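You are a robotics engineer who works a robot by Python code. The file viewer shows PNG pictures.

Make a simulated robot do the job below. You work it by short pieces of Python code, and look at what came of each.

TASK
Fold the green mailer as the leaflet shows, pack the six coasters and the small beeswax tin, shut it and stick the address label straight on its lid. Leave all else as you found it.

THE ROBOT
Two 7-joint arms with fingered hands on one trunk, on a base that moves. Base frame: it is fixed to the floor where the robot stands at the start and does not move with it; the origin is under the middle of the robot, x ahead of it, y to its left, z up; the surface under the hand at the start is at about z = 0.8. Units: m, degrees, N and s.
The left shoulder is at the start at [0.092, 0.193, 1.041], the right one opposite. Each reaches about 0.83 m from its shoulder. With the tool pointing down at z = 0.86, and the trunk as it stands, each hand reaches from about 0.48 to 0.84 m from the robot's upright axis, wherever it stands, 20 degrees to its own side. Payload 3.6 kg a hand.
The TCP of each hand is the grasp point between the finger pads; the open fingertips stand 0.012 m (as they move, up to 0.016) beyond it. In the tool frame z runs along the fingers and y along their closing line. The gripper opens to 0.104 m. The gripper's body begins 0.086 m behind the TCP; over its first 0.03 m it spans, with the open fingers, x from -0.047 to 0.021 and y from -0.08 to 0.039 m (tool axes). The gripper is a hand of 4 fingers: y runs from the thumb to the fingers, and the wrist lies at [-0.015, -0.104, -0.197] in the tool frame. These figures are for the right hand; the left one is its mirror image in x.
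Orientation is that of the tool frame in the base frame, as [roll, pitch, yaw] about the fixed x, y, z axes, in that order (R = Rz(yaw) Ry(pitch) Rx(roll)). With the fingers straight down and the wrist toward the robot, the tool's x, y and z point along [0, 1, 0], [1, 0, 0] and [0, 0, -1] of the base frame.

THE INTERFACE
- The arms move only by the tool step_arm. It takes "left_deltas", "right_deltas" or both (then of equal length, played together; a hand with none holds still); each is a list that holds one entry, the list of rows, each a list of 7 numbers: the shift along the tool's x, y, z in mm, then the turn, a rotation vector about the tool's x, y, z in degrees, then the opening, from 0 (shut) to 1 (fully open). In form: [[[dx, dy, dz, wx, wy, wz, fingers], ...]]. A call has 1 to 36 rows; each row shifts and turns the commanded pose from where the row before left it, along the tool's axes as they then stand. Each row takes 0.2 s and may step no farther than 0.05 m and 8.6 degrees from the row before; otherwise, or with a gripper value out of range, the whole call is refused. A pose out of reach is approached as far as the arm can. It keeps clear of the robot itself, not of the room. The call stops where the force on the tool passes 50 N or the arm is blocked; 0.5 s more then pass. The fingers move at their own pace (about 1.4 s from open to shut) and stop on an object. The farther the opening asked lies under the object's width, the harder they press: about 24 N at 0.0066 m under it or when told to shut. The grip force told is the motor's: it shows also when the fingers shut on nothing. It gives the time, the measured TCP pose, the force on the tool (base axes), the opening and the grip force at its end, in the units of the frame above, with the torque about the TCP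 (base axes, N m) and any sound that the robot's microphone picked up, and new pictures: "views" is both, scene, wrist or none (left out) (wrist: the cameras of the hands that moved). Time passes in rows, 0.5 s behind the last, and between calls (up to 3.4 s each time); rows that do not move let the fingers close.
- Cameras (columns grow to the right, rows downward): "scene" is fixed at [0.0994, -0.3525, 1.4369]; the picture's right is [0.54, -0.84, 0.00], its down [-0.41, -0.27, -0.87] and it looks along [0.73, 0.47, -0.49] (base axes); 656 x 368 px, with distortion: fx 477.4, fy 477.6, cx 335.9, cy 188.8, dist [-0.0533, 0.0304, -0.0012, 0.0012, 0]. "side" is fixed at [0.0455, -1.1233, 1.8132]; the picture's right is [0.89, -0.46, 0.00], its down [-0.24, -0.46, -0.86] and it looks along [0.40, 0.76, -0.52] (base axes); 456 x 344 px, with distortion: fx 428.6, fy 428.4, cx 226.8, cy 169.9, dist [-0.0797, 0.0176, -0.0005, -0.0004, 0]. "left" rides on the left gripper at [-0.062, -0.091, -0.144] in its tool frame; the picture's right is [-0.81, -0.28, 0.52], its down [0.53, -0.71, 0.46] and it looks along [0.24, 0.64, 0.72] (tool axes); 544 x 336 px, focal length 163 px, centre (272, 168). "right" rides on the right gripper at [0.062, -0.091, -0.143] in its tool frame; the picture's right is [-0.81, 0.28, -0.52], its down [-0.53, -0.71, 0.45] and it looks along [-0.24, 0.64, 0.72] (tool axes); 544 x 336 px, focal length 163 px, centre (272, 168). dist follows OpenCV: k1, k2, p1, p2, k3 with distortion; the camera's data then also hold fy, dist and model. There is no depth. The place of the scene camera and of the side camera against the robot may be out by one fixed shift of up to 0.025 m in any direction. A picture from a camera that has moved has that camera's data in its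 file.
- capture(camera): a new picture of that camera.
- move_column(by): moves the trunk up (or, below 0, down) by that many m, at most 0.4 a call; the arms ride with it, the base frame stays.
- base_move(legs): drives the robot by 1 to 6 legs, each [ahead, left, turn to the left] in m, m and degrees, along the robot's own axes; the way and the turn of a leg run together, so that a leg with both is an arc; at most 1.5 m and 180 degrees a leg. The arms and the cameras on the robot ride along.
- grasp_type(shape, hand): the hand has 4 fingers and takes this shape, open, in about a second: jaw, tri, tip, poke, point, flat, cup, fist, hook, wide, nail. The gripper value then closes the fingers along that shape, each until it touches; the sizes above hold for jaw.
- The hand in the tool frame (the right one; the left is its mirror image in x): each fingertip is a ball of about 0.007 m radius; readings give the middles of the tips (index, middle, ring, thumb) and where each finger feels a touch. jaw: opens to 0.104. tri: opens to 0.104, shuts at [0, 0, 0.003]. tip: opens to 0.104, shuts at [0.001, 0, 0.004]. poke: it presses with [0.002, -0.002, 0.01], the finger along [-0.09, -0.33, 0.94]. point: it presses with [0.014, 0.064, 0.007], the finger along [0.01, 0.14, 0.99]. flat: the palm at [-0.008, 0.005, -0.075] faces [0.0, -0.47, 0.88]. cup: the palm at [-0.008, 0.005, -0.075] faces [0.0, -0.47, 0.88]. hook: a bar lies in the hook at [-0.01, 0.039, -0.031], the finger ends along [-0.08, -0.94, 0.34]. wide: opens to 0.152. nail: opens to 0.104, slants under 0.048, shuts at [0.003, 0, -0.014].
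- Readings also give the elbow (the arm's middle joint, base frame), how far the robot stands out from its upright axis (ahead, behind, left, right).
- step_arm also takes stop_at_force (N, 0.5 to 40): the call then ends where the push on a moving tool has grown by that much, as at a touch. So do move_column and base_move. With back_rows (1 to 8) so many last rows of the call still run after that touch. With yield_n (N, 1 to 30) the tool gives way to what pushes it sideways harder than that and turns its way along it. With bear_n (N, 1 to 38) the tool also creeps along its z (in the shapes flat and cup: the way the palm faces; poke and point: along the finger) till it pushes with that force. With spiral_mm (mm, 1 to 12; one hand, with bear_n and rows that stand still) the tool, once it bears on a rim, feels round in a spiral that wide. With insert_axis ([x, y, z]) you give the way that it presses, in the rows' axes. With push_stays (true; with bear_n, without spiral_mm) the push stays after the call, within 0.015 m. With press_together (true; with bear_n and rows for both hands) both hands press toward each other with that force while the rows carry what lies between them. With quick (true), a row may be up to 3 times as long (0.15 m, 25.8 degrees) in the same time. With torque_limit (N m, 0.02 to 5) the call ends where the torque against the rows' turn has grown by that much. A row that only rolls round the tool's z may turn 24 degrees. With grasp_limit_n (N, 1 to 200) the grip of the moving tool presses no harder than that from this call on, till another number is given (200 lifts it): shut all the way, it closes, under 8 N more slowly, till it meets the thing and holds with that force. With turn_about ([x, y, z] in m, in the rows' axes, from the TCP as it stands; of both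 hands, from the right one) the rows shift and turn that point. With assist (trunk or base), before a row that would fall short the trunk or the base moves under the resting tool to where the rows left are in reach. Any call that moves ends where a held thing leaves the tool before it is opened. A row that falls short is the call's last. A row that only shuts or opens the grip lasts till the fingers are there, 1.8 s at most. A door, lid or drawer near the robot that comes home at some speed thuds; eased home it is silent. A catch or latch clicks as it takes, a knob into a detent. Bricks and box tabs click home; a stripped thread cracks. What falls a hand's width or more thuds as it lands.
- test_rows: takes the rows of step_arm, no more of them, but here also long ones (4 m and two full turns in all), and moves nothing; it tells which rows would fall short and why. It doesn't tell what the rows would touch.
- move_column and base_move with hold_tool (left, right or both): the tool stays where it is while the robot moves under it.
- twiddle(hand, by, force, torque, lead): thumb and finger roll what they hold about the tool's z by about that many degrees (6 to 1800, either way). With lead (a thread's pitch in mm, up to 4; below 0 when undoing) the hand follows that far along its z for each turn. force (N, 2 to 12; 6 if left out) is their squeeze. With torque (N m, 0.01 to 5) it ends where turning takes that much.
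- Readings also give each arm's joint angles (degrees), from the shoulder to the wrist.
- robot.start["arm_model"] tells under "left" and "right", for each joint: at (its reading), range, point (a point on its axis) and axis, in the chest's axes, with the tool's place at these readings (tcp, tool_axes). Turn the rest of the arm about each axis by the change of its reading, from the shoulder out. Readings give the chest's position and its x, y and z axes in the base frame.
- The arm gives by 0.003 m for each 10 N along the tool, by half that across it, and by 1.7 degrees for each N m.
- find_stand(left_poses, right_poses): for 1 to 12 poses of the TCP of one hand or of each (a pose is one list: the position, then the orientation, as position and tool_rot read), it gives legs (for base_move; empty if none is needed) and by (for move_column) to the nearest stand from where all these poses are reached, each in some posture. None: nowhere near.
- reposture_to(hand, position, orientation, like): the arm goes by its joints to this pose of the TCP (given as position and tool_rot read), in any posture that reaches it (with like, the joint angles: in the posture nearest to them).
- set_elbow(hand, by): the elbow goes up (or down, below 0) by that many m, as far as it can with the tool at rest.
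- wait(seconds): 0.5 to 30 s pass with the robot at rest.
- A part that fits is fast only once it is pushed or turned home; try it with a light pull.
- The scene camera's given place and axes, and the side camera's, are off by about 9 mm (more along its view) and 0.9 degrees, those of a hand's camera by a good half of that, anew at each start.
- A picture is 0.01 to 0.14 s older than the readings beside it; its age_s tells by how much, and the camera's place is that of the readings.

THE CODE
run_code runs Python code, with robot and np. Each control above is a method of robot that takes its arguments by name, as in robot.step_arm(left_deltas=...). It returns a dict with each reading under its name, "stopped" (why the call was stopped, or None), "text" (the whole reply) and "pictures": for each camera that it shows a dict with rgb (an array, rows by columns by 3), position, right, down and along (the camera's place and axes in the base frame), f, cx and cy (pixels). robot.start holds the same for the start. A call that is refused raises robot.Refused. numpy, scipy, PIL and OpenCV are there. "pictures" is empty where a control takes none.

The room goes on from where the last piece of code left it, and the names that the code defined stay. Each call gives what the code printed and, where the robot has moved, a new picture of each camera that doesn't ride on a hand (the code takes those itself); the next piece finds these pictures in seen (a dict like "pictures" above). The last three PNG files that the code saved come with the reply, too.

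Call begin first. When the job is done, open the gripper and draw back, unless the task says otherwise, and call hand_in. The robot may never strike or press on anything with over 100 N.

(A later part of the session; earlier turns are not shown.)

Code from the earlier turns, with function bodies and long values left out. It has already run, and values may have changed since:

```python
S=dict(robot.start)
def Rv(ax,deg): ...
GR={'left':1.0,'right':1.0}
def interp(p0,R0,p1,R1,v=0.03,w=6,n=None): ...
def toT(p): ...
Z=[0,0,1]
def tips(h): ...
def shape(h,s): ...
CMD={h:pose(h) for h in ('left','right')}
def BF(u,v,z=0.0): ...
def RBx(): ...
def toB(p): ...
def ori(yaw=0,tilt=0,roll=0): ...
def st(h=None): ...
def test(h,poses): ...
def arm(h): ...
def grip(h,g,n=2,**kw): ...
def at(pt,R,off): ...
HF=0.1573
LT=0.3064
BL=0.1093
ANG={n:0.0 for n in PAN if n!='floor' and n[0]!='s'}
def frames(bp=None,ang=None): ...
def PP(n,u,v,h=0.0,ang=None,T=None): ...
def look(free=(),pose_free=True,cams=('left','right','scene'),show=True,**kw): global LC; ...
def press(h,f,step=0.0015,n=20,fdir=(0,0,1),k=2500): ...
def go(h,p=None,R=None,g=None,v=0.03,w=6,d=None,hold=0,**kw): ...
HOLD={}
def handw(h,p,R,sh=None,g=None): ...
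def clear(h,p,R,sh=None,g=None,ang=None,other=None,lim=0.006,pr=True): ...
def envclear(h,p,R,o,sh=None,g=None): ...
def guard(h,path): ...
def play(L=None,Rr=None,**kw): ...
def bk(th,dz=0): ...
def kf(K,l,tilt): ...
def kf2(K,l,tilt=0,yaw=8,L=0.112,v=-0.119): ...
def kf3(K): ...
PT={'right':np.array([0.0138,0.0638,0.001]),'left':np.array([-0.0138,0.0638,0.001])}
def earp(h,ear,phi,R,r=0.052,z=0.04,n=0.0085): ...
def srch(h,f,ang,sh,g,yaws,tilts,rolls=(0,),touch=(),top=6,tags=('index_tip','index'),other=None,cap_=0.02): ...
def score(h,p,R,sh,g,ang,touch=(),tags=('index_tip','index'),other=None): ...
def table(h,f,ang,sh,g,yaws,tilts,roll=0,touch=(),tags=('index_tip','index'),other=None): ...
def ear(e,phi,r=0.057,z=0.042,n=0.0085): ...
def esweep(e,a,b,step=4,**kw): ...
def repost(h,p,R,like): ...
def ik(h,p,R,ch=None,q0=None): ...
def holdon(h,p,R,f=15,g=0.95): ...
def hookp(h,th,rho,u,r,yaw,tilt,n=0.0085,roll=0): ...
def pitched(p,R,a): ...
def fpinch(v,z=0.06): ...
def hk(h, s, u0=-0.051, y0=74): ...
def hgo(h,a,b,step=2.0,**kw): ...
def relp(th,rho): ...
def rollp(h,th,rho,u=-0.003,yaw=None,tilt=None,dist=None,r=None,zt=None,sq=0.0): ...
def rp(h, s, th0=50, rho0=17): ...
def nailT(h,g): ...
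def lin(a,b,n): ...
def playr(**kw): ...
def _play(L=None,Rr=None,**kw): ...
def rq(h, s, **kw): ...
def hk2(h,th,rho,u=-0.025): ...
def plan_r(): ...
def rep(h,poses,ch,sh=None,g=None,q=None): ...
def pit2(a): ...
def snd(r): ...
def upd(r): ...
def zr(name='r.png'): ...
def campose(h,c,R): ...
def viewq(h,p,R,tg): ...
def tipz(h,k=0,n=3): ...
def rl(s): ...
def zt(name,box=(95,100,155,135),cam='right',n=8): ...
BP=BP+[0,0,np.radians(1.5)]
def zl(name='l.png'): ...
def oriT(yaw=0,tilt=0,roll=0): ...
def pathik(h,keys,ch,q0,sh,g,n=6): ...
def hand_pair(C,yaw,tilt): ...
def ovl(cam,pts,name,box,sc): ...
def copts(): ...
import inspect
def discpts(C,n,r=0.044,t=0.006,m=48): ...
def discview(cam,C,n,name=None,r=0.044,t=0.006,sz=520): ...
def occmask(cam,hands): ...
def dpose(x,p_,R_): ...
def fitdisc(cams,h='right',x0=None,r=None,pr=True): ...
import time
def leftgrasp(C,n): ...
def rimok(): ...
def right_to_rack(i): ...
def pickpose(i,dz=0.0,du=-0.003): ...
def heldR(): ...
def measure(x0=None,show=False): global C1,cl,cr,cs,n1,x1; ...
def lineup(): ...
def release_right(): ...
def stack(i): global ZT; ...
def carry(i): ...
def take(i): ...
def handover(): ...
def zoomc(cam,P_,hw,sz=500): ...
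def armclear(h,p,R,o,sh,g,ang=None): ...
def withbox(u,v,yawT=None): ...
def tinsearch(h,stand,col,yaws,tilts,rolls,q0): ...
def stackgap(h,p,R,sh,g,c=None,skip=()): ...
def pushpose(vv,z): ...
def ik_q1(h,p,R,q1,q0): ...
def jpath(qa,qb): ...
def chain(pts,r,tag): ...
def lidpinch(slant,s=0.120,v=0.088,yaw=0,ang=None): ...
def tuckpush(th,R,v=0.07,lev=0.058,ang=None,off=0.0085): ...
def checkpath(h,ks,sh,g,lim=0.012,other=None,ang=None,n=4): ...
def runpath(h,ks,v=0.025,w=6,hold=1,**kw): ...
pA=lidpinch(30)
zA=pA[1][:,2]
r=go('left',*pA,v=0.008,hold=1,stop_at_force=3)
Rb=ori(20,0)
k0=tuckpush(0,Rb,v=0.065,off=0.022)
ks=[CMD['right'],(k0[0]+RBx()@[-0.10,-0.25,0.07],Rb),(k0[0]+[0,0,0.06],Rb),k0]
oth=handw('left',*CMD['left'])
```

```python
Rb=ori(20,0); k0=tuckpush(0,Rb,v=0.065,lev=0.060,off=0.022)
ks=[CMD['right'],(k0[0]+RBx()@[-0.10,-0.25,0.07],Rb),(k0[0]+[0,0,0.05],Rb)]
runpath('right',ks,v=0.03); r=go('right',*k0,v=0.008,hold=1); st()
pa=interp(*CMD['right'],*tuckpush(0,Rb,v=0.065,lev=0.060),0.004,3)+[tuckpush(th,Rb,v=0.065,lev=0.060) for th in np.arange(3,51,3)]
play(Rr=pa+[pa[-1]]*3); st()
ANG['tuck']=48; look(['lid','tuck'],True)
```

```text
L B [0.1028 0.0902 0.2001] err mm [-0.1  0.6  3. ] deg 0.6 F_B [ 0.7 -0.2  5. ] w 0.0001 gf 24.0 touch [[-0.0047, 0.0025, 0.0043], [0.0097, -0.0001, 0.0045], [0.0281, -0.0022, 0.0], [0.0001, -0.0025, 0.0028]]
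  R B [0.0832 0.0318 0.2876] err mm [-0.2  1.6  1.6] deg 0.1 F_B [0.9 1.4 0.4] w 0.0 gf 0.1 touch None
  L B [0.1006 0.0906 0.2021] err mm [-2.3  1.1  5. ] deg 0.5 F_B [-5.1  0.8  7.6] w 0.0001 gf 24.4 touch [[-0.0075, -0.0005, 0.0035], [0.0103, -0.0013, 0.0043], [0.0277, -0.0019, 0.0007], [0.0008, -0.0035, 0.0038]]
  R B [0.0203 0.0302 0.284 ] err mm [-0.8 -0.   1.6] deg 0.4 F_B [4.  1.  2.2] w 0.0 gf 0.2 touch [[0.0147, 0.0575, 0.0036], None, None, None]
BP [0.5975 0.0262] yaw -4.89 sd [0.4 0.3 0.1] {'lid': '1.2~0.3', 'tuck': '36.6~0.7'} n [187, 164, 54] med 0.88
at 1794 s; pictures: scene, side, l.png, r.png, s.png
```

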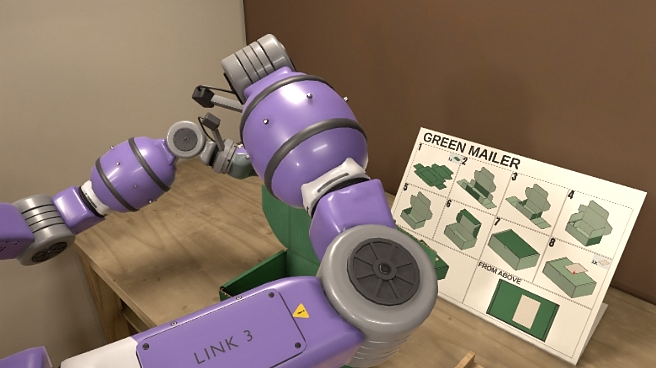

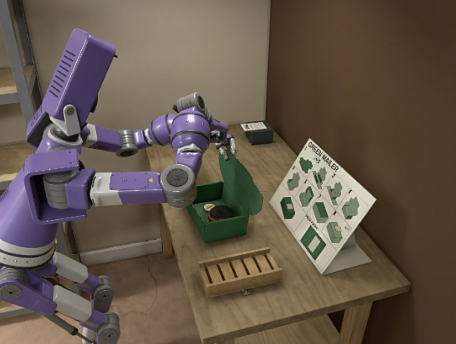

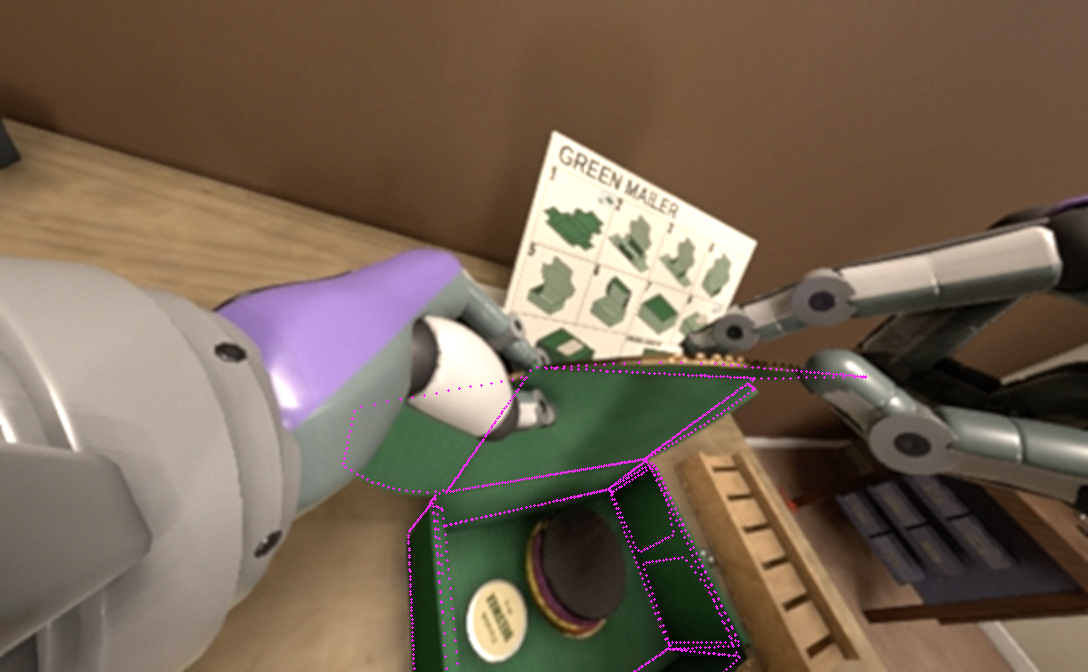

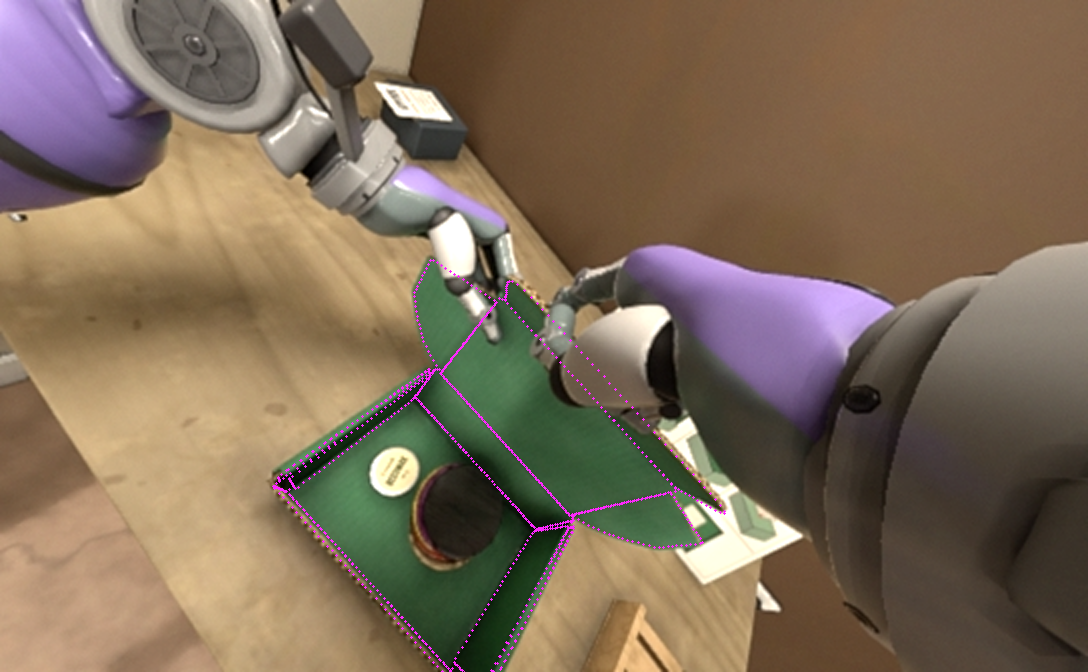

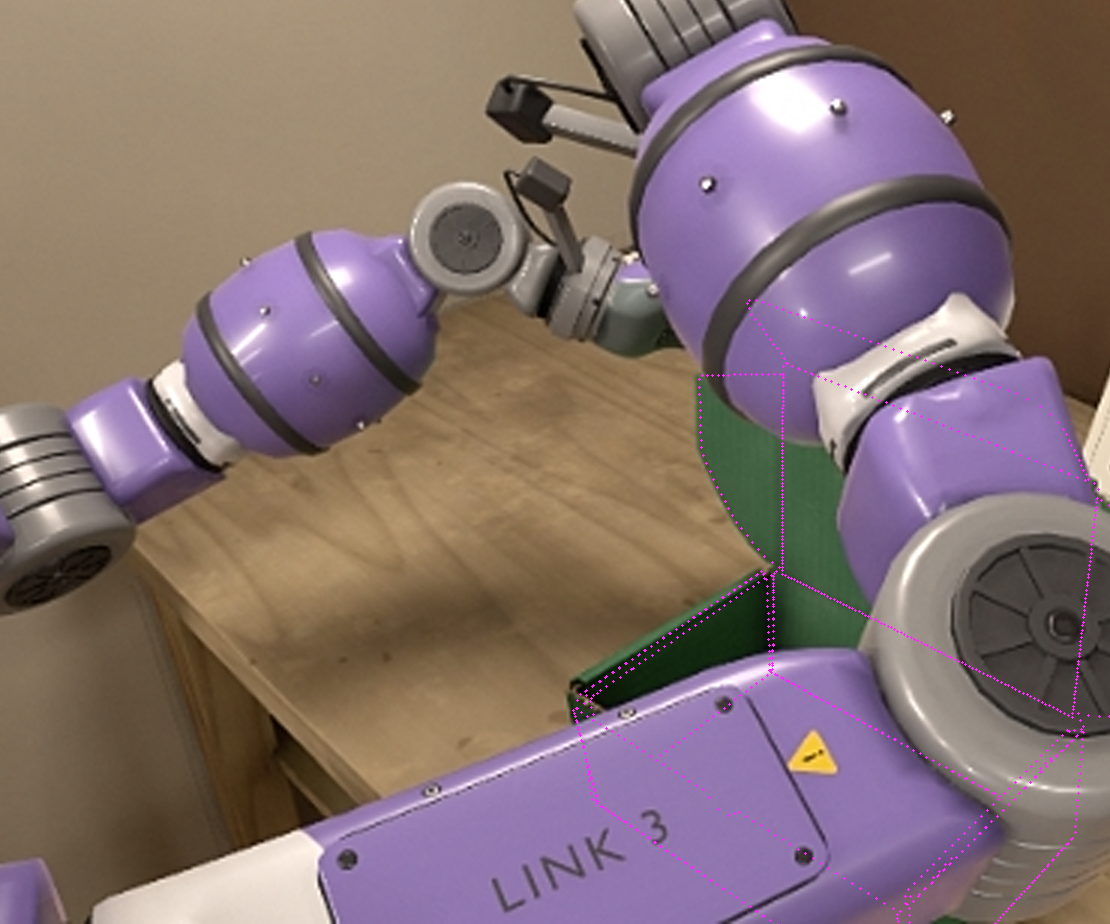

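```python
def inpanel(n,P_):
    R,t=frames()[n]; return (P_-t)@R
q=inpanel('tuck',tips('right')[0]); print('lever',q[0]-LT,'v',q[1],'off',q[2])
th0=ANG['tuck']+np.degrees((q[2]+0.0085)/(q[0]-LT)); print(th0)
pa=interp(*CMD['right'],*tuckpush(th0+6,Rb,v=0.065,lev=0.057),0.003,3)+[tuckpush(th,Rb,v=0.065,lev=0.057) for th in np.arange(th0+9,76,3)]
play(Rr=pa+[pa[-1]]*3); st()
ANG['tuck']=72; look(['lid','tuck'],True)
q=inpanel('tuck',tips('right')[0]); print('lever',q[0]-LT,'v',q[1],'off',q[2])
```

```text
lever 0.05837724828456037 v 0.06617093299518817 off -0.008024360123799317
37.102901376952005
  L B [0.0953 0.0922 0.2021] err mm [-1.9  0.7  5. ] deg 0.5 F_B [-4.   0.6  6.5] w 0.0001 gf 23.8 touch [[-0.0076, -0.0005, 0.0036], [0.0107, -0.0004, 0.0043], [0.0284, -0.0009, 0.0], [0.0004, -0.0024, 0.0031]]
  R B [-0.0122  0.0308  0.2627] err mm [0.1 0.5 2.8] deg 0.4 F_B [2.8 0.5 2.6] w 0.0 gf 0.1 touch [[0.0136, 0.0593, 0.0052], None, None, None]
BP [0.6038 0.026 ] yaw -5.56 sd [0.2 0.3 0.1] {'lid': '2.9~0.2', 'tuck': '70.0~0.8'} n [160, 273, 57] med 0.78
lever 0.06115143867188566 v 0.064197538308419 off -0.008255043632817018
at 1797 s; pictures: scene, side, l.png, r.png, s.png
```

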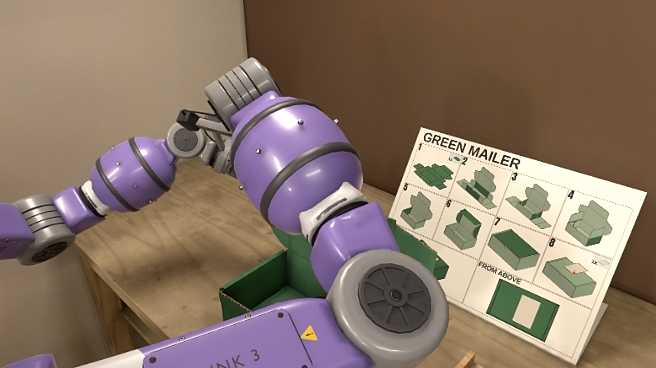

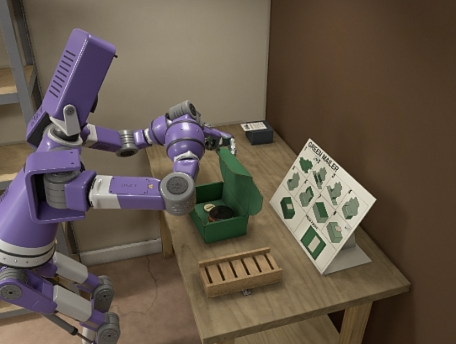

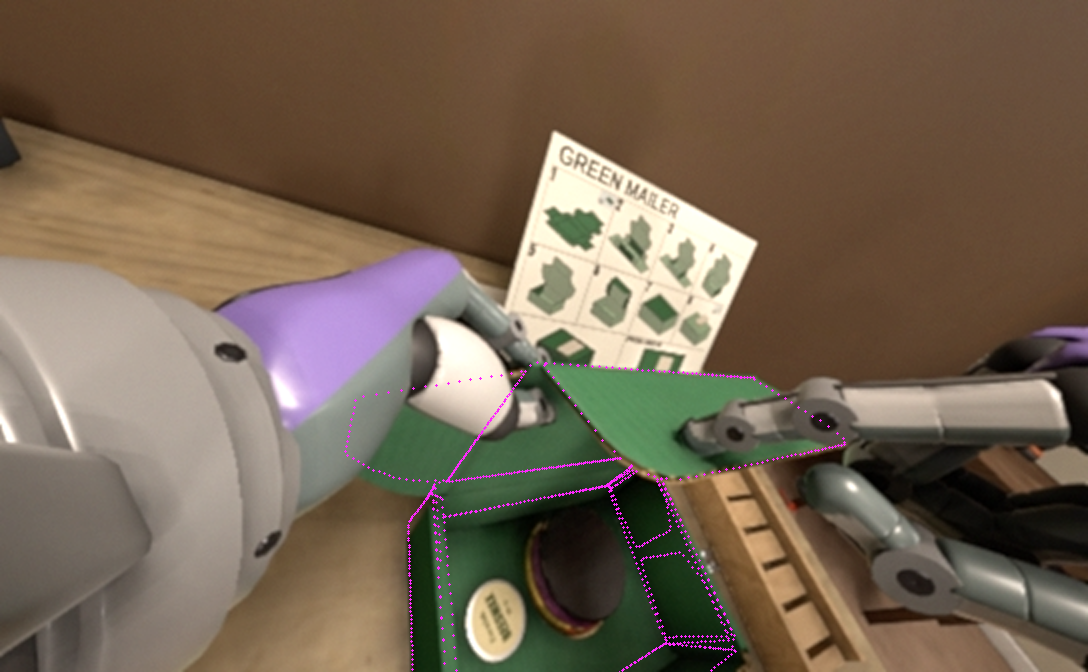

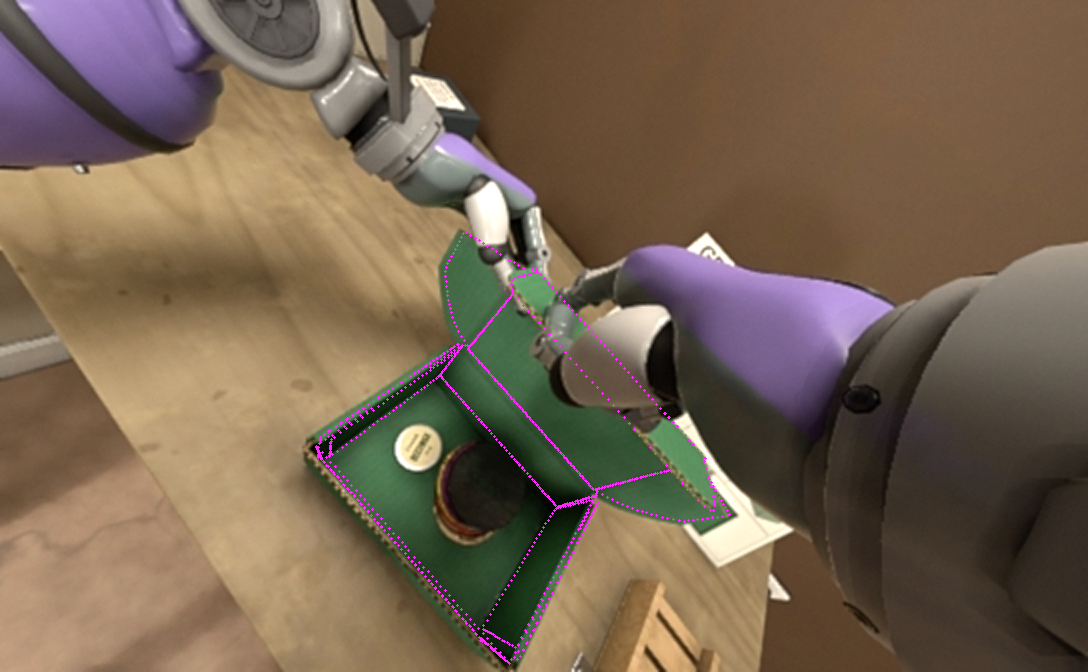

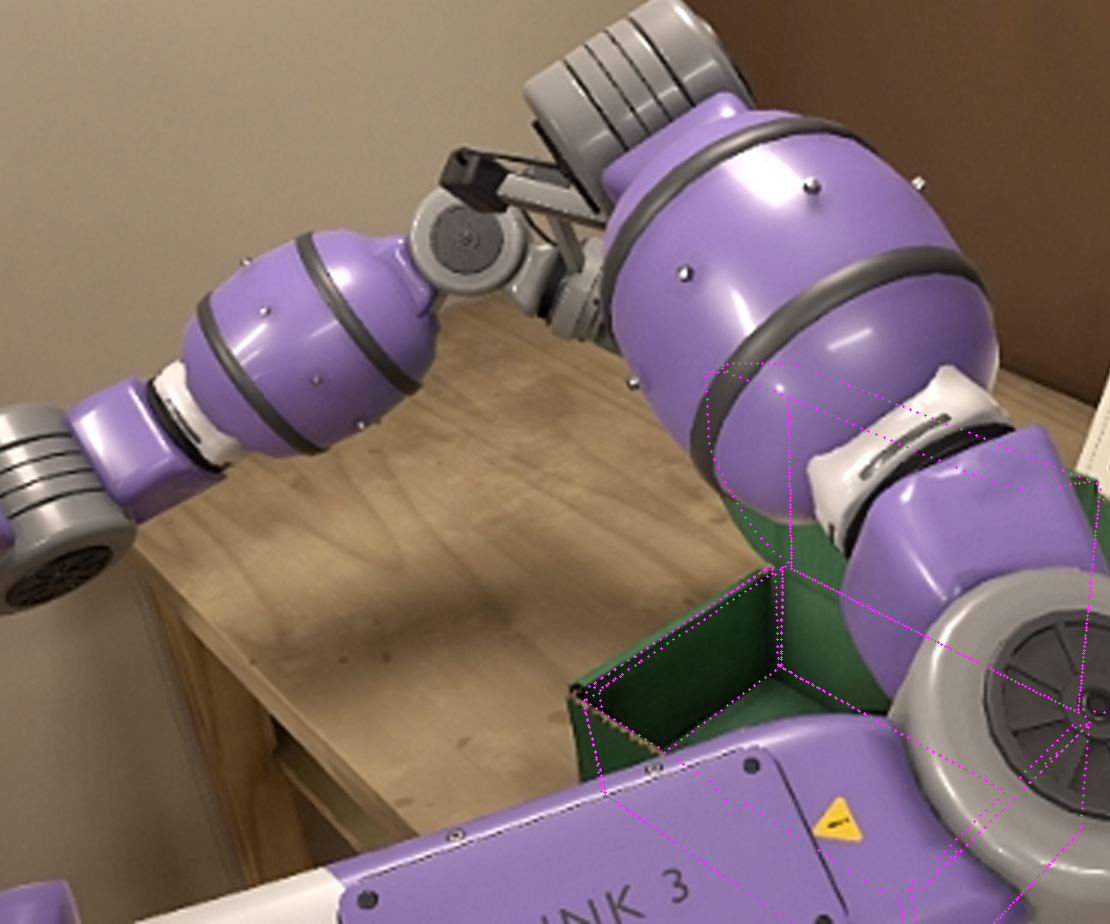

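```python
pa=[tuckpush(th,Rb,v=0.065,lev=0.058) for th in np.arange(75,94,3)]
play(Rr=pa+[pa[-1]]*3); st()
pa=[tuckpush(th,Rb,v=0.065,lev=0.058) for th in np.arange(89,44,-4)]
play(Rr=pa); st('right')
go('right',d=[0,0,0.03],v=0.015); go('right',BF(-0.06,-0.18,0.32),v=0.03)
HOLD['left']=False
go('left',d=[0,0,0.003],v=0.001,hold=1); grip('left',0.12,2); grip('left',0.33,3); st('left')
go('left',d=-zA*0.11,v=0.015)
ANG['tuck']=60; ANG['lid']=0; BP[0]-=0.005
look(['lid','tuck','dl','dr'],True)
```

```text
L B [0.0898 0.0918 0.2011] err mm [-0.  -0.3  4. ] deg 0.5 F_B [-2.   0.9  5.5] w 0.0001 gf 24.4 touch [[-0.0075, 0.0008, 0.004], [0.0118, -0.0001, 0.0036], [0.0277, -0.0007, -0.0005], [-0.001, -0.0037, 0.0029]]
  R B [-0.0241  0.0296  0.2419] err mm [ 0.1 -0.1  2.3] deg 0.5 F_B [ 1.6 -0.1  3.1] w 0.0958 gf 0.0 touch [[0.0146, 0.0605, 0.0048], None, None, None]
  R B [0.0002 0.029  0.2803] err mm [-0.5 -0.6 -0. ] deg 0.2 F_B [-0.5  0.8 -0.4] w 0.0001 gf 0.0 touch None
  L B [0.0897 0.0933 0.2007] err mm [-0.2  1.1  0.6] deg 0.2 F_B [-0.1  0.   0.2] w 0.0323 gf 0.0 touch None
BP [0.5933 0.0296] yaw -5.22 sd [0.3 0.3 0.2] {'lid': '-2.3~0.2', 'tuck': '62.3~0.8', 'dl': '-0.5~0.8', 'dr': '-11.8~1.8'} n [289, 316, 234] med 0.63
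at 1811 s; pictures: scene, side, l.png, r.png, s.png
```

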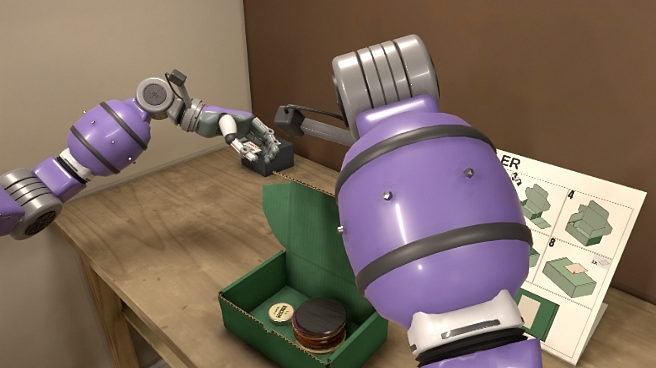

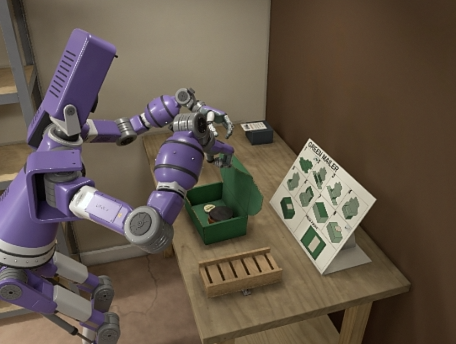

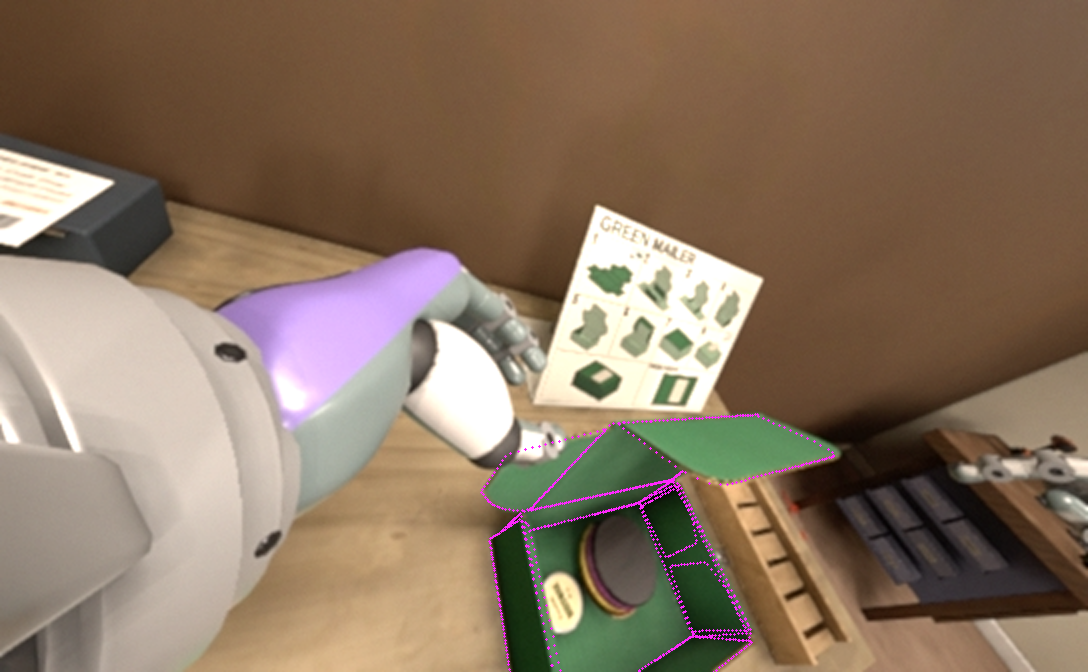

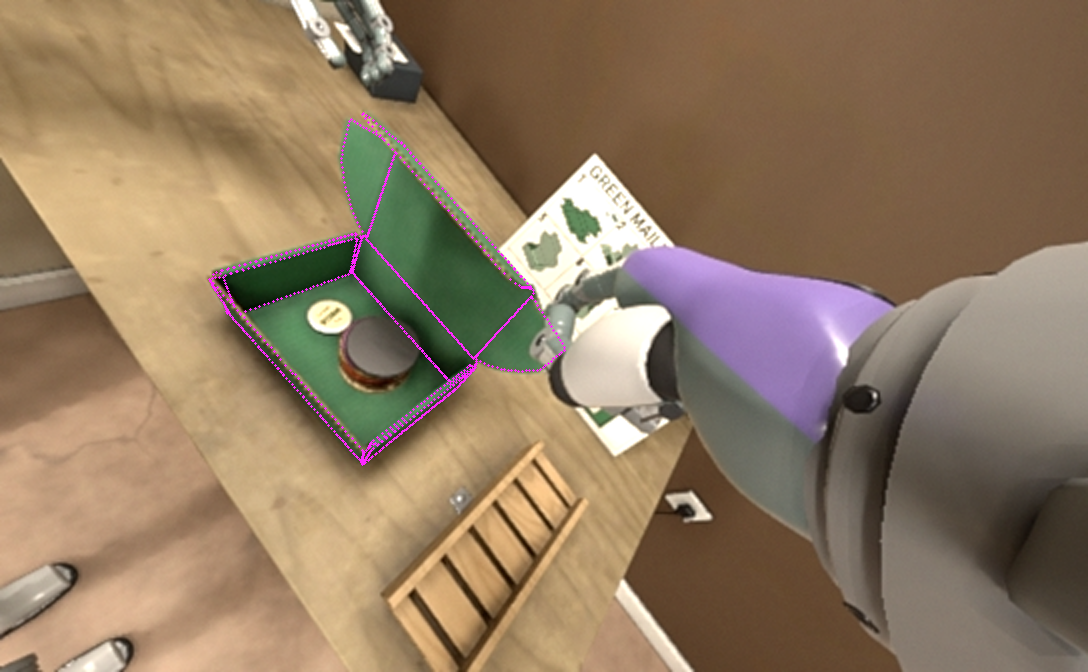

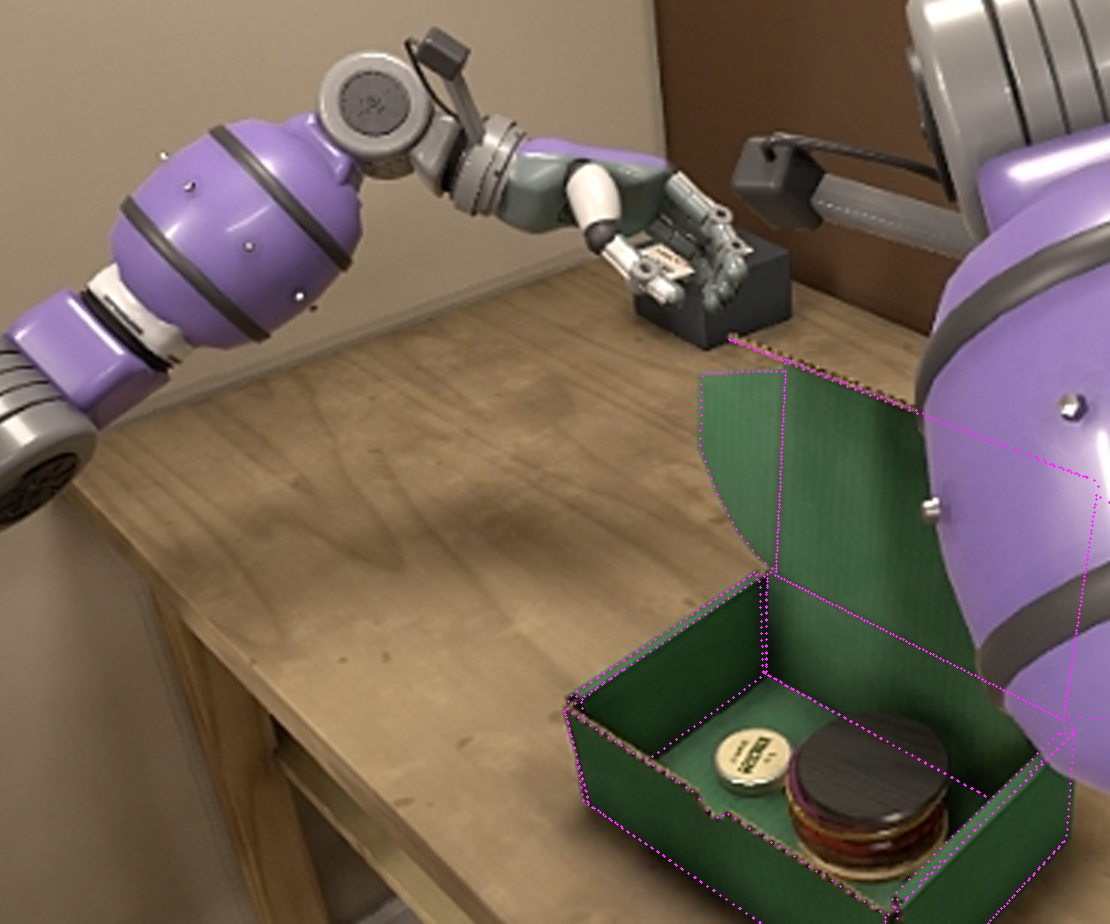

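```python
def flappush(h,phi,R,s=0.050,rho=0.047,lid=None,off=0.0085):
    n='dr' if h=='right' else 'dl'; sg=-1 if h=='right' else 1
    an=dict(ANG); an[n]=phi
    if lid is not None: an['lid']=lid
    return at(PP(n,HF+s,sg*(BL+rho),-off,ang=an),R,PT[h]),R
def leanof(phi,phi0=-10): return ANG['lid']+15*min(1,max(0,(phi-phi0)/28))*np.cos(np.radians(max(phi,0)))
holdL=(BF(-0.002,0.057,0.0135),ori(-10,0)); othL=handw('left',*holdL,'jaw',0.8); clear('left',*holdL,'jaw',0.8,lim=0.02)
PH=[-10,20,55,90,120]; res={}
t0=time.time()
for yaw in range(0,121,20):
    for tilt in(-15,0,15,30,45):
        for ro in(-30,0,30,50):
            R=ori(yaw,tilt,ro); sc_=[]
            for ph in PH:
                k=flappush('right',ph,R,lid=leanof(ph)); sc_.append(score('right',*k,'point',1,{'dr':ph,'lid':leanof(ph)},touch=('dr',),other=othL))
            res[(yaw,tilt,ro)]=sc_
print(time.time()-t0)
best=sorted(res,key=lambda k:-min(s[0] for s in res[k]))[:14]
for k in best:
    qs=[]; q=[110,50,-80,90,60,-50,20]
    for ph in(-10,120):
        kk=flappush('right',ph,ori(*k)); q,e,o=ik('right',*kk,None,q); ec=envclear('right',*kk,o,'point',1); qs.append((q.round(0).astype(int).tolist(),round(e),round(min(ec.values()),3)))
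    print(k,[('%.0f'%(s[0]*1000)) for s in res[k]],min(res[k])[1],qs)
```

```text
middle/floor:-1 thumb/floor:0 middle_tip/floor:0 index/floor:0 index_tip/floor:1 middle/table:1 thumb_tip/floor:2 middle_tip/table:2 index/table:2 ring/floor:3 thumb/table:3 index_tip/table:3 ring_tip/floor:4 thumb_tip/table:4 ring/table:5 ring_tip/table:6 middle/K:11 ring/K:13 thumb/F:17 ring_tip/K:18 index/K:18 palm/sl:18 palm/il:18 thumb_tip/F:19
2.4547760486602783
(60, 45, 50) ['18', '23', '30', '30', '14'] curl/dr [([90, 25, -25, 15, 116, -89, -77], 84, np.float64(-0.01)), ([91, 23, -57, 15, 147, -98, -79], 47, np.float64(-0.048))]
(60, 30, 50) ['13', '20', '30', '30', '22'] thumb/dr [([95, 26, -35, 15, 114, -90, -69], 75, np.float64(0.0)), ([97, 24, -69, 15, 147, -98, -70], 38, np.float64(-0.01))]
(80, 45, 30) ['17', '25', '30', '30', '13'] curl/dr [([95, 26, -41, 15, 121, -88, -92], 90, np.float64(0.001)), ([95, 22, -50, 15, 132, -98, -91], 53, np.float64(-0.008))]
(80, 15, 50) ['11', '26', '30', '27', '12'] thumb/dr [([104, 23, -43, 15, 98, -93, -71], 103, np.float64(0.013)), ([103, 19, -41, 15, 100, -105, -66], 67, np.float64(0.048))]
(80, 30, 30) ['11', '22', '30', '30', '16'] thumb/dr [([101, 25, -46, 15, 113, -89, -87], 81, np.float64(0.014)), ([101, 22, -63, 15, 131, -99, -85], 44, np.float64(0.032))]
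(40, 15, 50) ['10', '10', '23', '30', '30'] thumb/dr [([101, 30, -76, 15, 149, -86, -55], 31, np.float64(0.008)), ([100, 46, -87, 56, 159, -68, -48], 0, np.float64(0.029))]
(80, 30, 50) ['16', '28', '30', '30', '8'] curl/dr [([100, 25, -42, 15, 109, -92, -77], 111, np.float64(-0.007)), ([97, 19, -28, 15, 98, -105, -73], 74, np.float64(0.024))]
(80, 0, 50) ['8', '25', '30', '23', '9'] thumb/dr [([109, 21, -45, 15, 88, -95, -65], 97, np.float64(0.031)), ([108, 17, -51, 15, 98, -105, -59], 61, np.float64(0.077))]
(60, 15, 50) ['8', '17', '30', '30', '24'] thumb/dr [([101, 27, -53, 15, 119, -90, -60], 69, np.float64(0.022)), ([102, 24, -75, 15, 142, -99, -59], 31, np.float64(0.029))]
(80, 15, 30) ['7', '20', '30', '30', '18'] thumb/dr [([106, 24, -51, 15, 104, -90, -81], 73, np.float64(0.035)), ([107, 20, -70, 15, 125, -99, -78], 37, np.float64(0.07))]
(60, 15, 30) ['6', '11', '25', '30', '30'] thumb/dr [([105, 27, -68, 15, 128, -87, -71], 40, np.float64(0.029)), ([105, 38, -84, 45, 145, -79, -61], 0, np.float64(0.066))]
(40, 0, 50) ['6', '7', '21', '30', '30'] thumb/dr [([106, 28, -76, 15, 136, -89, -41], 30, np.float64(0.021)), ([104, 45, -85, 57, 145, -72, -29], 0, np.float64(0.056))]
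(100, 30, 30) ['16', '30', '30', '24', '4'] curl/lid [([104, 21, -35, 15, 90, -93, -98], 113, np.float64(-0.012)), ([102, 16, -33, 15, 92, -105, -93], 77, np.float64(0.051))]
(60, 0, 50) ['4', '16', '30', '30', '21'] thumb/dr [([107, 26, -61, 15, 115, -91, -51], 66, np.float64(0.029)), ([107, 22, -76, 15, 132, -101, -48], 28, np.float64(0.06))]
at 1811 s; pictures: none, as the robot has not moved
```

```python
def sideR(h,slant,yaw):
    sg=1 if h=='right' else -1
    z=np.array([0,sg*np.cos(np.radians(slant)),-np.sin(np.radians(slant))]); y=np.array([1.,0,0])
    return RBx()@Rv(Z,-sg*yaw)@np.stack([np.cross(y,z),y,z],1)
def flapjaw(h,phi,R,s=0.055,rho=0.050,lid=None,off=0.0085,g=1.0):
    n='dr' if h=='right' else 'dl'; sg=-1 if h=='right' else 1
    an=dict(ANG); an[n]=phi
    if lid is not None: an['lid']=lid
    return at(PP(n,HF+s,sg*(BL+rho),-off,ang=an),R,[-0.006*sg,0.007+0.052*g,0.003]),R
TAGS=('index_tip','index','middle_tip','middle','ring_tip','ring')
for slant in(15,30):
    for yaw in(0,15,30):
        q=[108,47,-83,85,106,-27,48]; print(slant,yaw)
        for ph in PH:
            k=flapjaw('right',ph,sideR('right',slant,yaw),lid=leanof(ph)); q,e,o=ik('right',*k,None,q); ec=envclear('right',*k,o,'jaw',1); m=min(ec,key=ec.get)
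            print('   ',ph,q.round(0),round(e),m,round(ec[m],3),end=''); clear('right',*k,'jaw',1,ang={'dr':ph,'lid':leanof(ph)},other=othL,lim=0.008)
```

```text
15 0
    -10 [ 81.  56. -66.  74. 161. -37. -17.] 0 rack 0.005    index/dr:-5 index_tip/dr:0 middle/dr:1 middle_tip/dr:1
    20 [ 73.  62. -61.  85. 161. -34. -17.] 0 rack 0.005    middle/dr:-1 middle_tip/dr:-1 index/dr:-1 index_tip/dr:0
    55 [ 69.  65. -59.  92. 161. -30. -17.] 0 rack 0.008    index/dr:-1 index_tip/dr:0 middle/dr:2 middle_tip/dr:3
    90 [ 72.  65. -63.  97. 161. -24. -16.] 0 rack 0.019    index/dr:-1 index_tip/dr:0 middle/dr:2 middle_tip/dr:3
    120 [ 78.  63. -69.  98. 161. -20. -15.] 0 rack 0.024    index/dr:-1 middle/dr:0 index_tip/dr:0 middle_tip/dr:1 ring/dr:5 ring_tip/dr:6
15 15
    -10 [ 73.  60. -63.  93. 161. -10. -14.] 0 rack 0.009    index/dr:-7 middle/dr:0 index_tip/dr:0 middle_tip/dr:1
    20 [ 63.  66. -55. 102. 161.  -8. -16.] 0 rack 0.008    middle/dr:-2 middle_tip/dr:-2 index/dr:-1 index_tip/dr:0
    55 [ 58.  67. -52. 108. 161.  -4. -17.] 0 rack 0.013    index/dr:-1 index_tip/dr:0 middle/dr:2 middle_tip/dr:2
    90 [ 84.  69. -84. 112. 106.  10.  45.] 0 rack 0.022    index/dr:-1 index_tip/dr:0 middle/dr:2 middle_tip/dr:3
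    120 [ 94.  66. -94. 112. 122.  14.  31.] 0 rack 0.025    index/dr:-1 middle/dr:0 index_tip/dr:0 middle_tip/dr:1 ring/dr:6 ring_tip/dr:7
15 30
    -10 [ 94.  62. -94. 105. 139.  24.  19.] 0 rack 0.011    index/dr:-8 middle/dr:-2 index_tip/dr:0 middle_tip/dr:0 ring/dr:7 ring_tip/dr:8
    20 [ 93.  68. -96. 113. 138.  27.  18.] 0 rack 0.018    index/dr:-4 middle/dr:-3 middle_tip/dr:-2 index_tip/dr:0 ring/dr:8
    55 [ 92.  69. -97. 119. 140.  32.  15.] 0 rack 0.029    index/dr:-1 index_tip/dr:0 middle/dr:1 middle_tip/dr:1
    90 [ 92.  66. -97. 122. 146.  36.   8.] 0 rack 0.043    index/dr:-1 index_tip/dr:0 middle/dr:2 middle_tip/dr:3
    120 [ 93.  61. -96. 121. 151.  39.   4.] 0 rack 0.053    index/dr:-1 middle/dr:0 index_tip/dr:0 middle_tip/dr:1 ring/dr:7 ring_tip/dr:8
30 0
    -10 [100.  60. -88.  82. 152. -28.  -9.] 0 rack 0.029    index/dr:-6 middle/dr:0 index_tip/dr:0 middle_tip/dr:1
    20 [ 99.  67. -89.  92. 153. -24.  -9.] 0 rack 0.029    index/dr:-1 index_tip/dr:0 middle/dr:1 middle_tip/dr:1
    55 [ 99.  70. -90.  99. 150. -20.  -6.] 0 rack 0.032    index/dr:-1 index_tip/dr:0 middle/dr:5 middle_tip/dr:6
    90 [ 99.  69. -90. 104. 138. -16.   6.] 0 rack 0.049    index/dr:-1 index_tip/dr:0 middle/dr:7 middle_tip/dr:8
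    120 [100.  66. -89. 104. 125. -14.  20.] 0 rack 0.063    index/dr:-1 index_tip/dr:0 middle/dr:3 middle_tip/dr:5
30 15
    -10 [ 99.  64. -90.  98.  84.  -7.  65.] 0 rack 0.031    index/dr:-8 middle/dr:-1 middle_tip/dr:-1 index_tip/dr:0
    20 [ 98.  71. -91. 108.  56.  -7.  92.] 0 rack 0.031    middle/dr:-1 middle_tip/dr:-1 index/dr:-1 index_tip/dr:0
    55 [ 97.  73. -92. 114.  29.  -9. 119.] 0 rack 0.036    index/dr:-1 index_tip/dr:0 middle/dr:4 middle_tip/dr:5
    90 [ 98.  71. -91. 117.  20. -14. 129.] 0 rack 0.058    index/dr:-1 index_tip/dr:0 middle/dr:7 middle_tip/dr:7
    120 [ 98.  66. -91. 117.  19. -19. 130.] 0 rack 0.075    index/dr:-1 index_tip/dr:0 middle/dr:4 middle_tip/dr:5
30 30
    -10 [ 98.  63. -91. 109.   7. -27. 147.] 0 rack 0.039    index/dr:-8 middle/dr:-3 middle_tip/dr:-3 index_tip/dr:0
    20 [ 97.  68. -92. 118.   2. -30. 151.] 0 rack 0.037    index/dr:-4 middle/dr:-3 middle_tip/dr:-3 index_tip/dr:0
    55 [ 96.  69. -93. 123.  -1. -34. 153.] 0 rack 0.045    index/dr:-1 index_tip/dr:0 middle/dr:3 middle_tip/dr:3
    90 [ 97.  66. -92. 126.   0. -40. 153.] 0 rack 0.07    index/dr:-1 index_tip/dr:0 middle/dr:6 middle_tip/dr:7
    120 [ 97.  61. -92. 125.   2. -45. 152.] 0 rack 0.094    index/dr:-1 index_tip/dr:0 middle/dr:5 middle_tip/dr:6
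at 1811 s; pictures: none, as the robot has not moved
```

```python
exec(inspect.getsource(envclear).replace('[0.70,-0.118,0.903]','[0.70,-0.118,0.856]'))
holdL=(BF(-0.002,0.057,0.0135),ori(-10,0))
ks=[CMD['left'],(BF(-0.02,0.25,0.24),sideR('left',45,10)),(BF(-0.06,0.10,0.17),holdL[1]),(BF(-0.006,0.057,0.11),holdL[1]),(BF(-0.002,0.057,0.04),holdL[1])]
go('right',BF(-0.08,-0.27,0.26),ori(30,0),v=0.03); shape('right','jaw'); grip('right',0.6,2)
if checkpath('left',ks,'jaw',0.8,lim=0.008):
    GR['left']=0.8; runpath('left',ks); holdon('left',*holdL,f=15,g=0.8)
Rs=sideR('right',33,0); kf0=flapjaw('right',-12,Rs,off=0.022,g=0.6)
ks=[CMD['right'],(kf0[0]+RBx()@[-0.03,-0.10,0.06],Rs),(kf0[0]+RBx()@[0,-0.06,0.02],Rs),kf0]
ok=checkpath('right',ks,'jaw',0.6,lim=0.008)
for ph in PH:
    k=flapjaw('right',ph,Rs,lid=leanof(ph),g=0.6); print(ph,end=''); clear('right',*k,'jaw',0.6,ang={'dr':ph,'lid':leanof(ph)},other=handw('left',*CMD['left']),lim=0.008)
if ok: runpath('right',ks[:3]); arm('right'); look(['lid','dr'],True)
```

```text
every row is in reach
  L B [0.0001 0.0561 0.0163] err mm [ 2.1 -0.9 10.8] deg 0.4 F_B [-1.1  1.3 14.8] w 0.0845 gf 5.8 touch [[-0.0087, 0.0482, 0.0118], [0.0089, 0.0502, 0.0122], None, [-0.0032, -0.0541, 0.0112]]
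    [ 0.084 -0.189  0.139] [103.  56. -86.  70. 148. -36.  -7.] 0 dr 0.008 index/dr:8
    every row is in reach
-10    index/dr:-1 index_tip/dr:0 middle/dr:1 middle_tip/dr:1
20    index/dr:-1 index_tip/dr:0 middle/dr:1 middle_tip/dr:2
55    index/dr:-1 index_tip/dr:0 middle/dr:6 middle_tip/dr:7
90    index/dr:-1 index_tip/dr:0 middle/dr:7
120    index/dr:-1 index_tip/dr:0 middle/dr:4 middle_tip/dr:5
  right q [82.1, 51.0, -46.3, 65.7, 118.7, -51.7, 4.3] elbowT [ 0.302 -0.275  1.044]
BP [0.5931 0.0285] yaw -5.34 sd [0.1 0.3 0.1] {'lid': '-1.6~0.1', 'dr': '-9.9~0.6'} n [156, 205, 291] med 0.57
at 1830 s; pictures: scene, side, l.png, r.png, s.png
```

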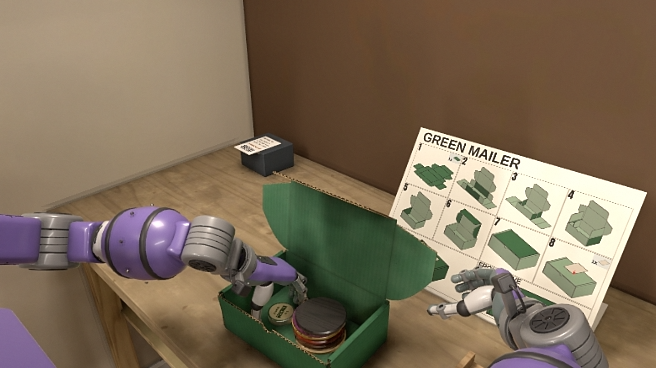

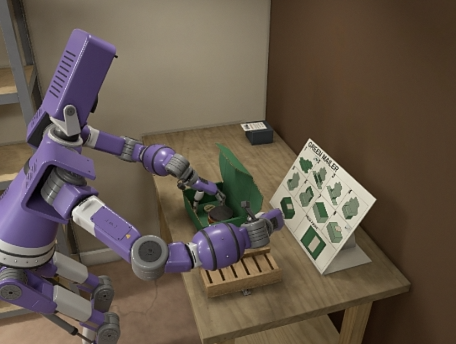

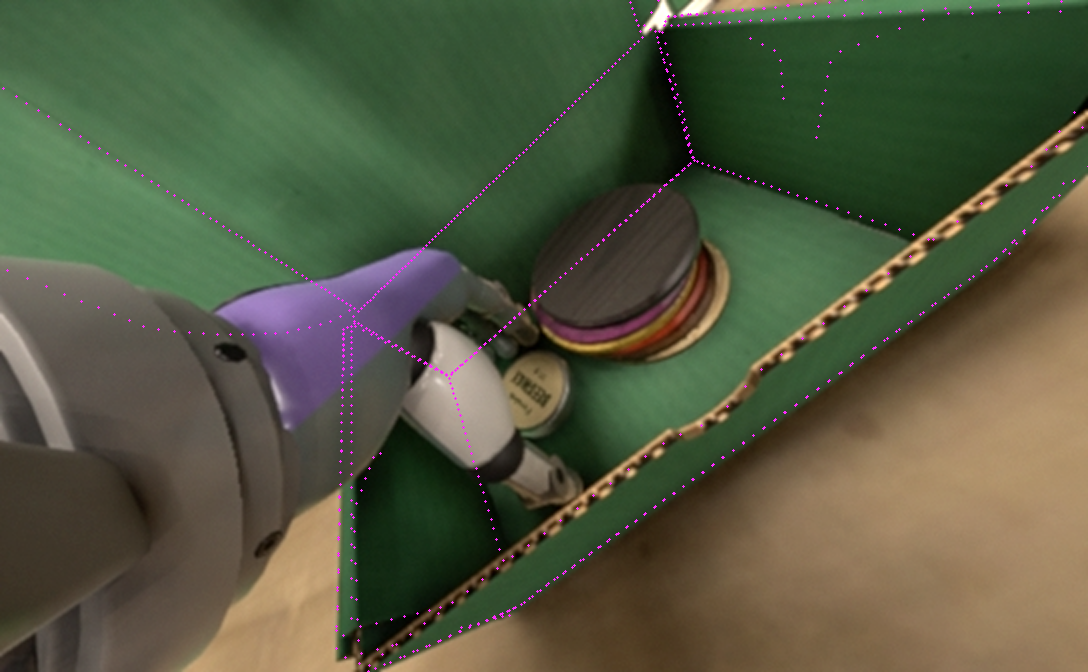

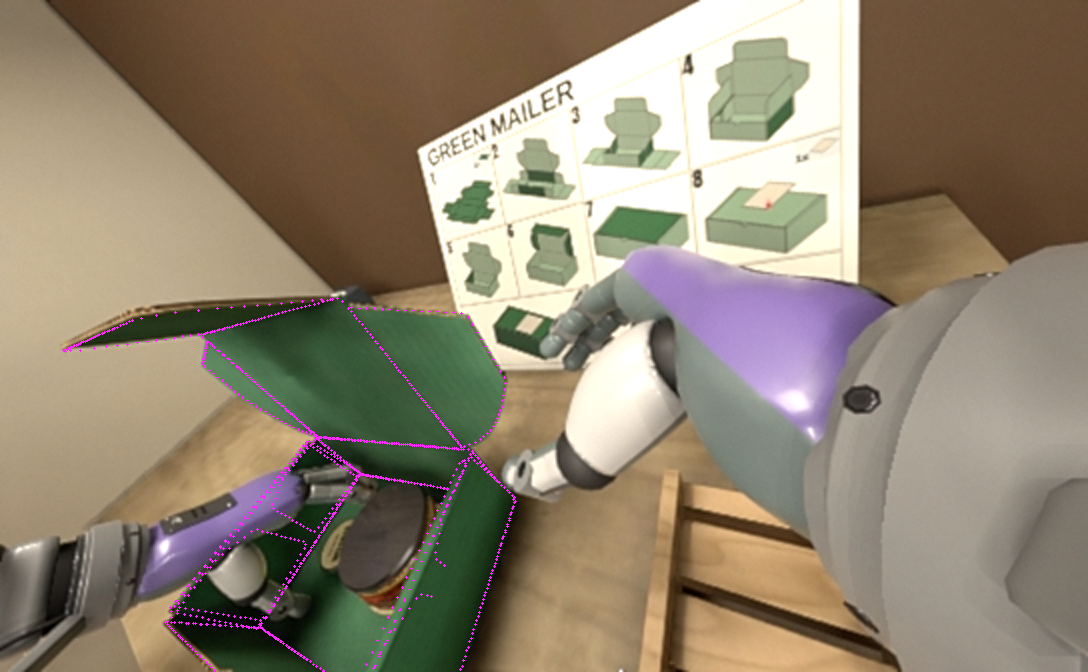

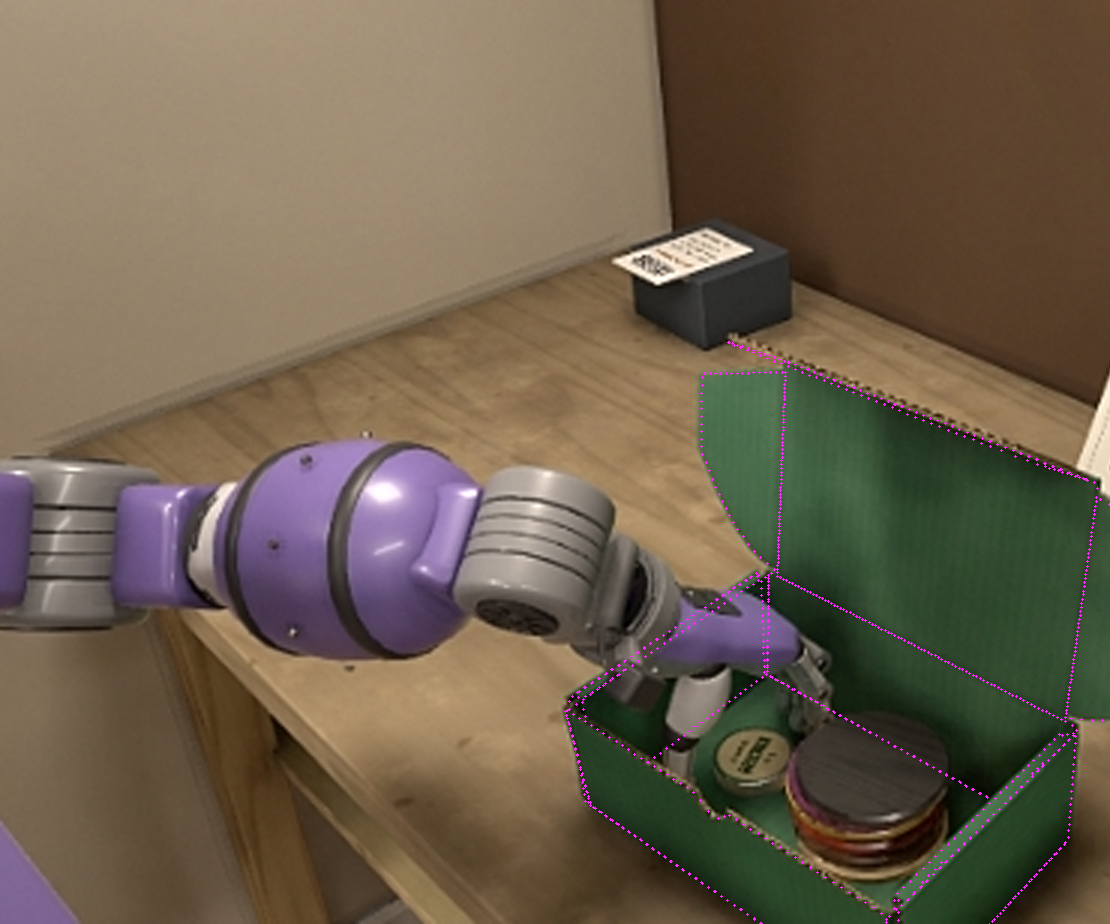

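```python
L0=ANG['lid']
def leanof(phi,phi0=-10): return L0+13*min(1,max(0,(phi-phi0)/28))*np.cos(np.radians(max(phi,0)))
kf0=flapjaw('right',-10,Rs,off=0.020,g=0.6)
go('right',*kf0,v=0.012,hold=1); st()
pa=interp(*kf0,*flapjaw('right',-10,Rs,g=0.6),0.004,3)+[flapjaw('right',ph,Rs,lid=leanof(ph),g=0.6) for ph in np.arange(-7,60,3)]
print(test('right',pa))
play(Rr=pa+[pa[-1]]*3); st()
ANG['dr']=56; ANG['lid']=leanof(56); look(['lid','dr'],False)
q=inpanel('dr',tips('right')[0]); print('s',q[0]-HF,'rho',-q[1]-BL,'off',q[2])
```

```text
L B [0.0005 0.0569 0.0158] err mm [ 2.5 -1.2 10.3] deg 0.5 F_B [ 0.5  1.1 13.6] w 0.0808 gf 0.3 touch [None, [0.0094, 0.0493, 0.0103], None, [-0.0028, -0.0561, 0.0097]]
  R B [ 0.0797 -0.1628  0.1311] err mm [-0.  -1.9  1. ] deg 0.2 F_B [0.2 0.  0. ] w 0.0627 gf 0.2 touch None
every row is in reach
  L B [0.0005 0.0569 0.0158] err mm [ 2.5 -1.2 10.3] deg 0.6 F_B [ 0.3  0.8 13.8] w 0.0808 gf 0.2 touch [None, [0.0092, 0.0484, 0.0118], None, [-0.0031, -0.0557, 0.0103]]
  R B [ 0.0059 -0.1496  0.1335] err mm [-0.8 -1.4 -0.1] deg 0.4 F_B [ 1.3 -2.3 -0.8] w 0.0621 gf 0.0 touch [[0.0094, 0.0361, 0.008], None, None, None]
BP [0.5931 0.0285] yaw -5.34 sd [31.6 31.6 31.6] {'lid': '7.2~0.2', 'dr': '57.0~0.4'} n [148, 192, 276] med 0.88
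s 0.05619870505852992 rho 0.0500788642046205 off -0.00801594283603775
at 1838 s; pictures: scene, side, l.png, r.png, s.png
```

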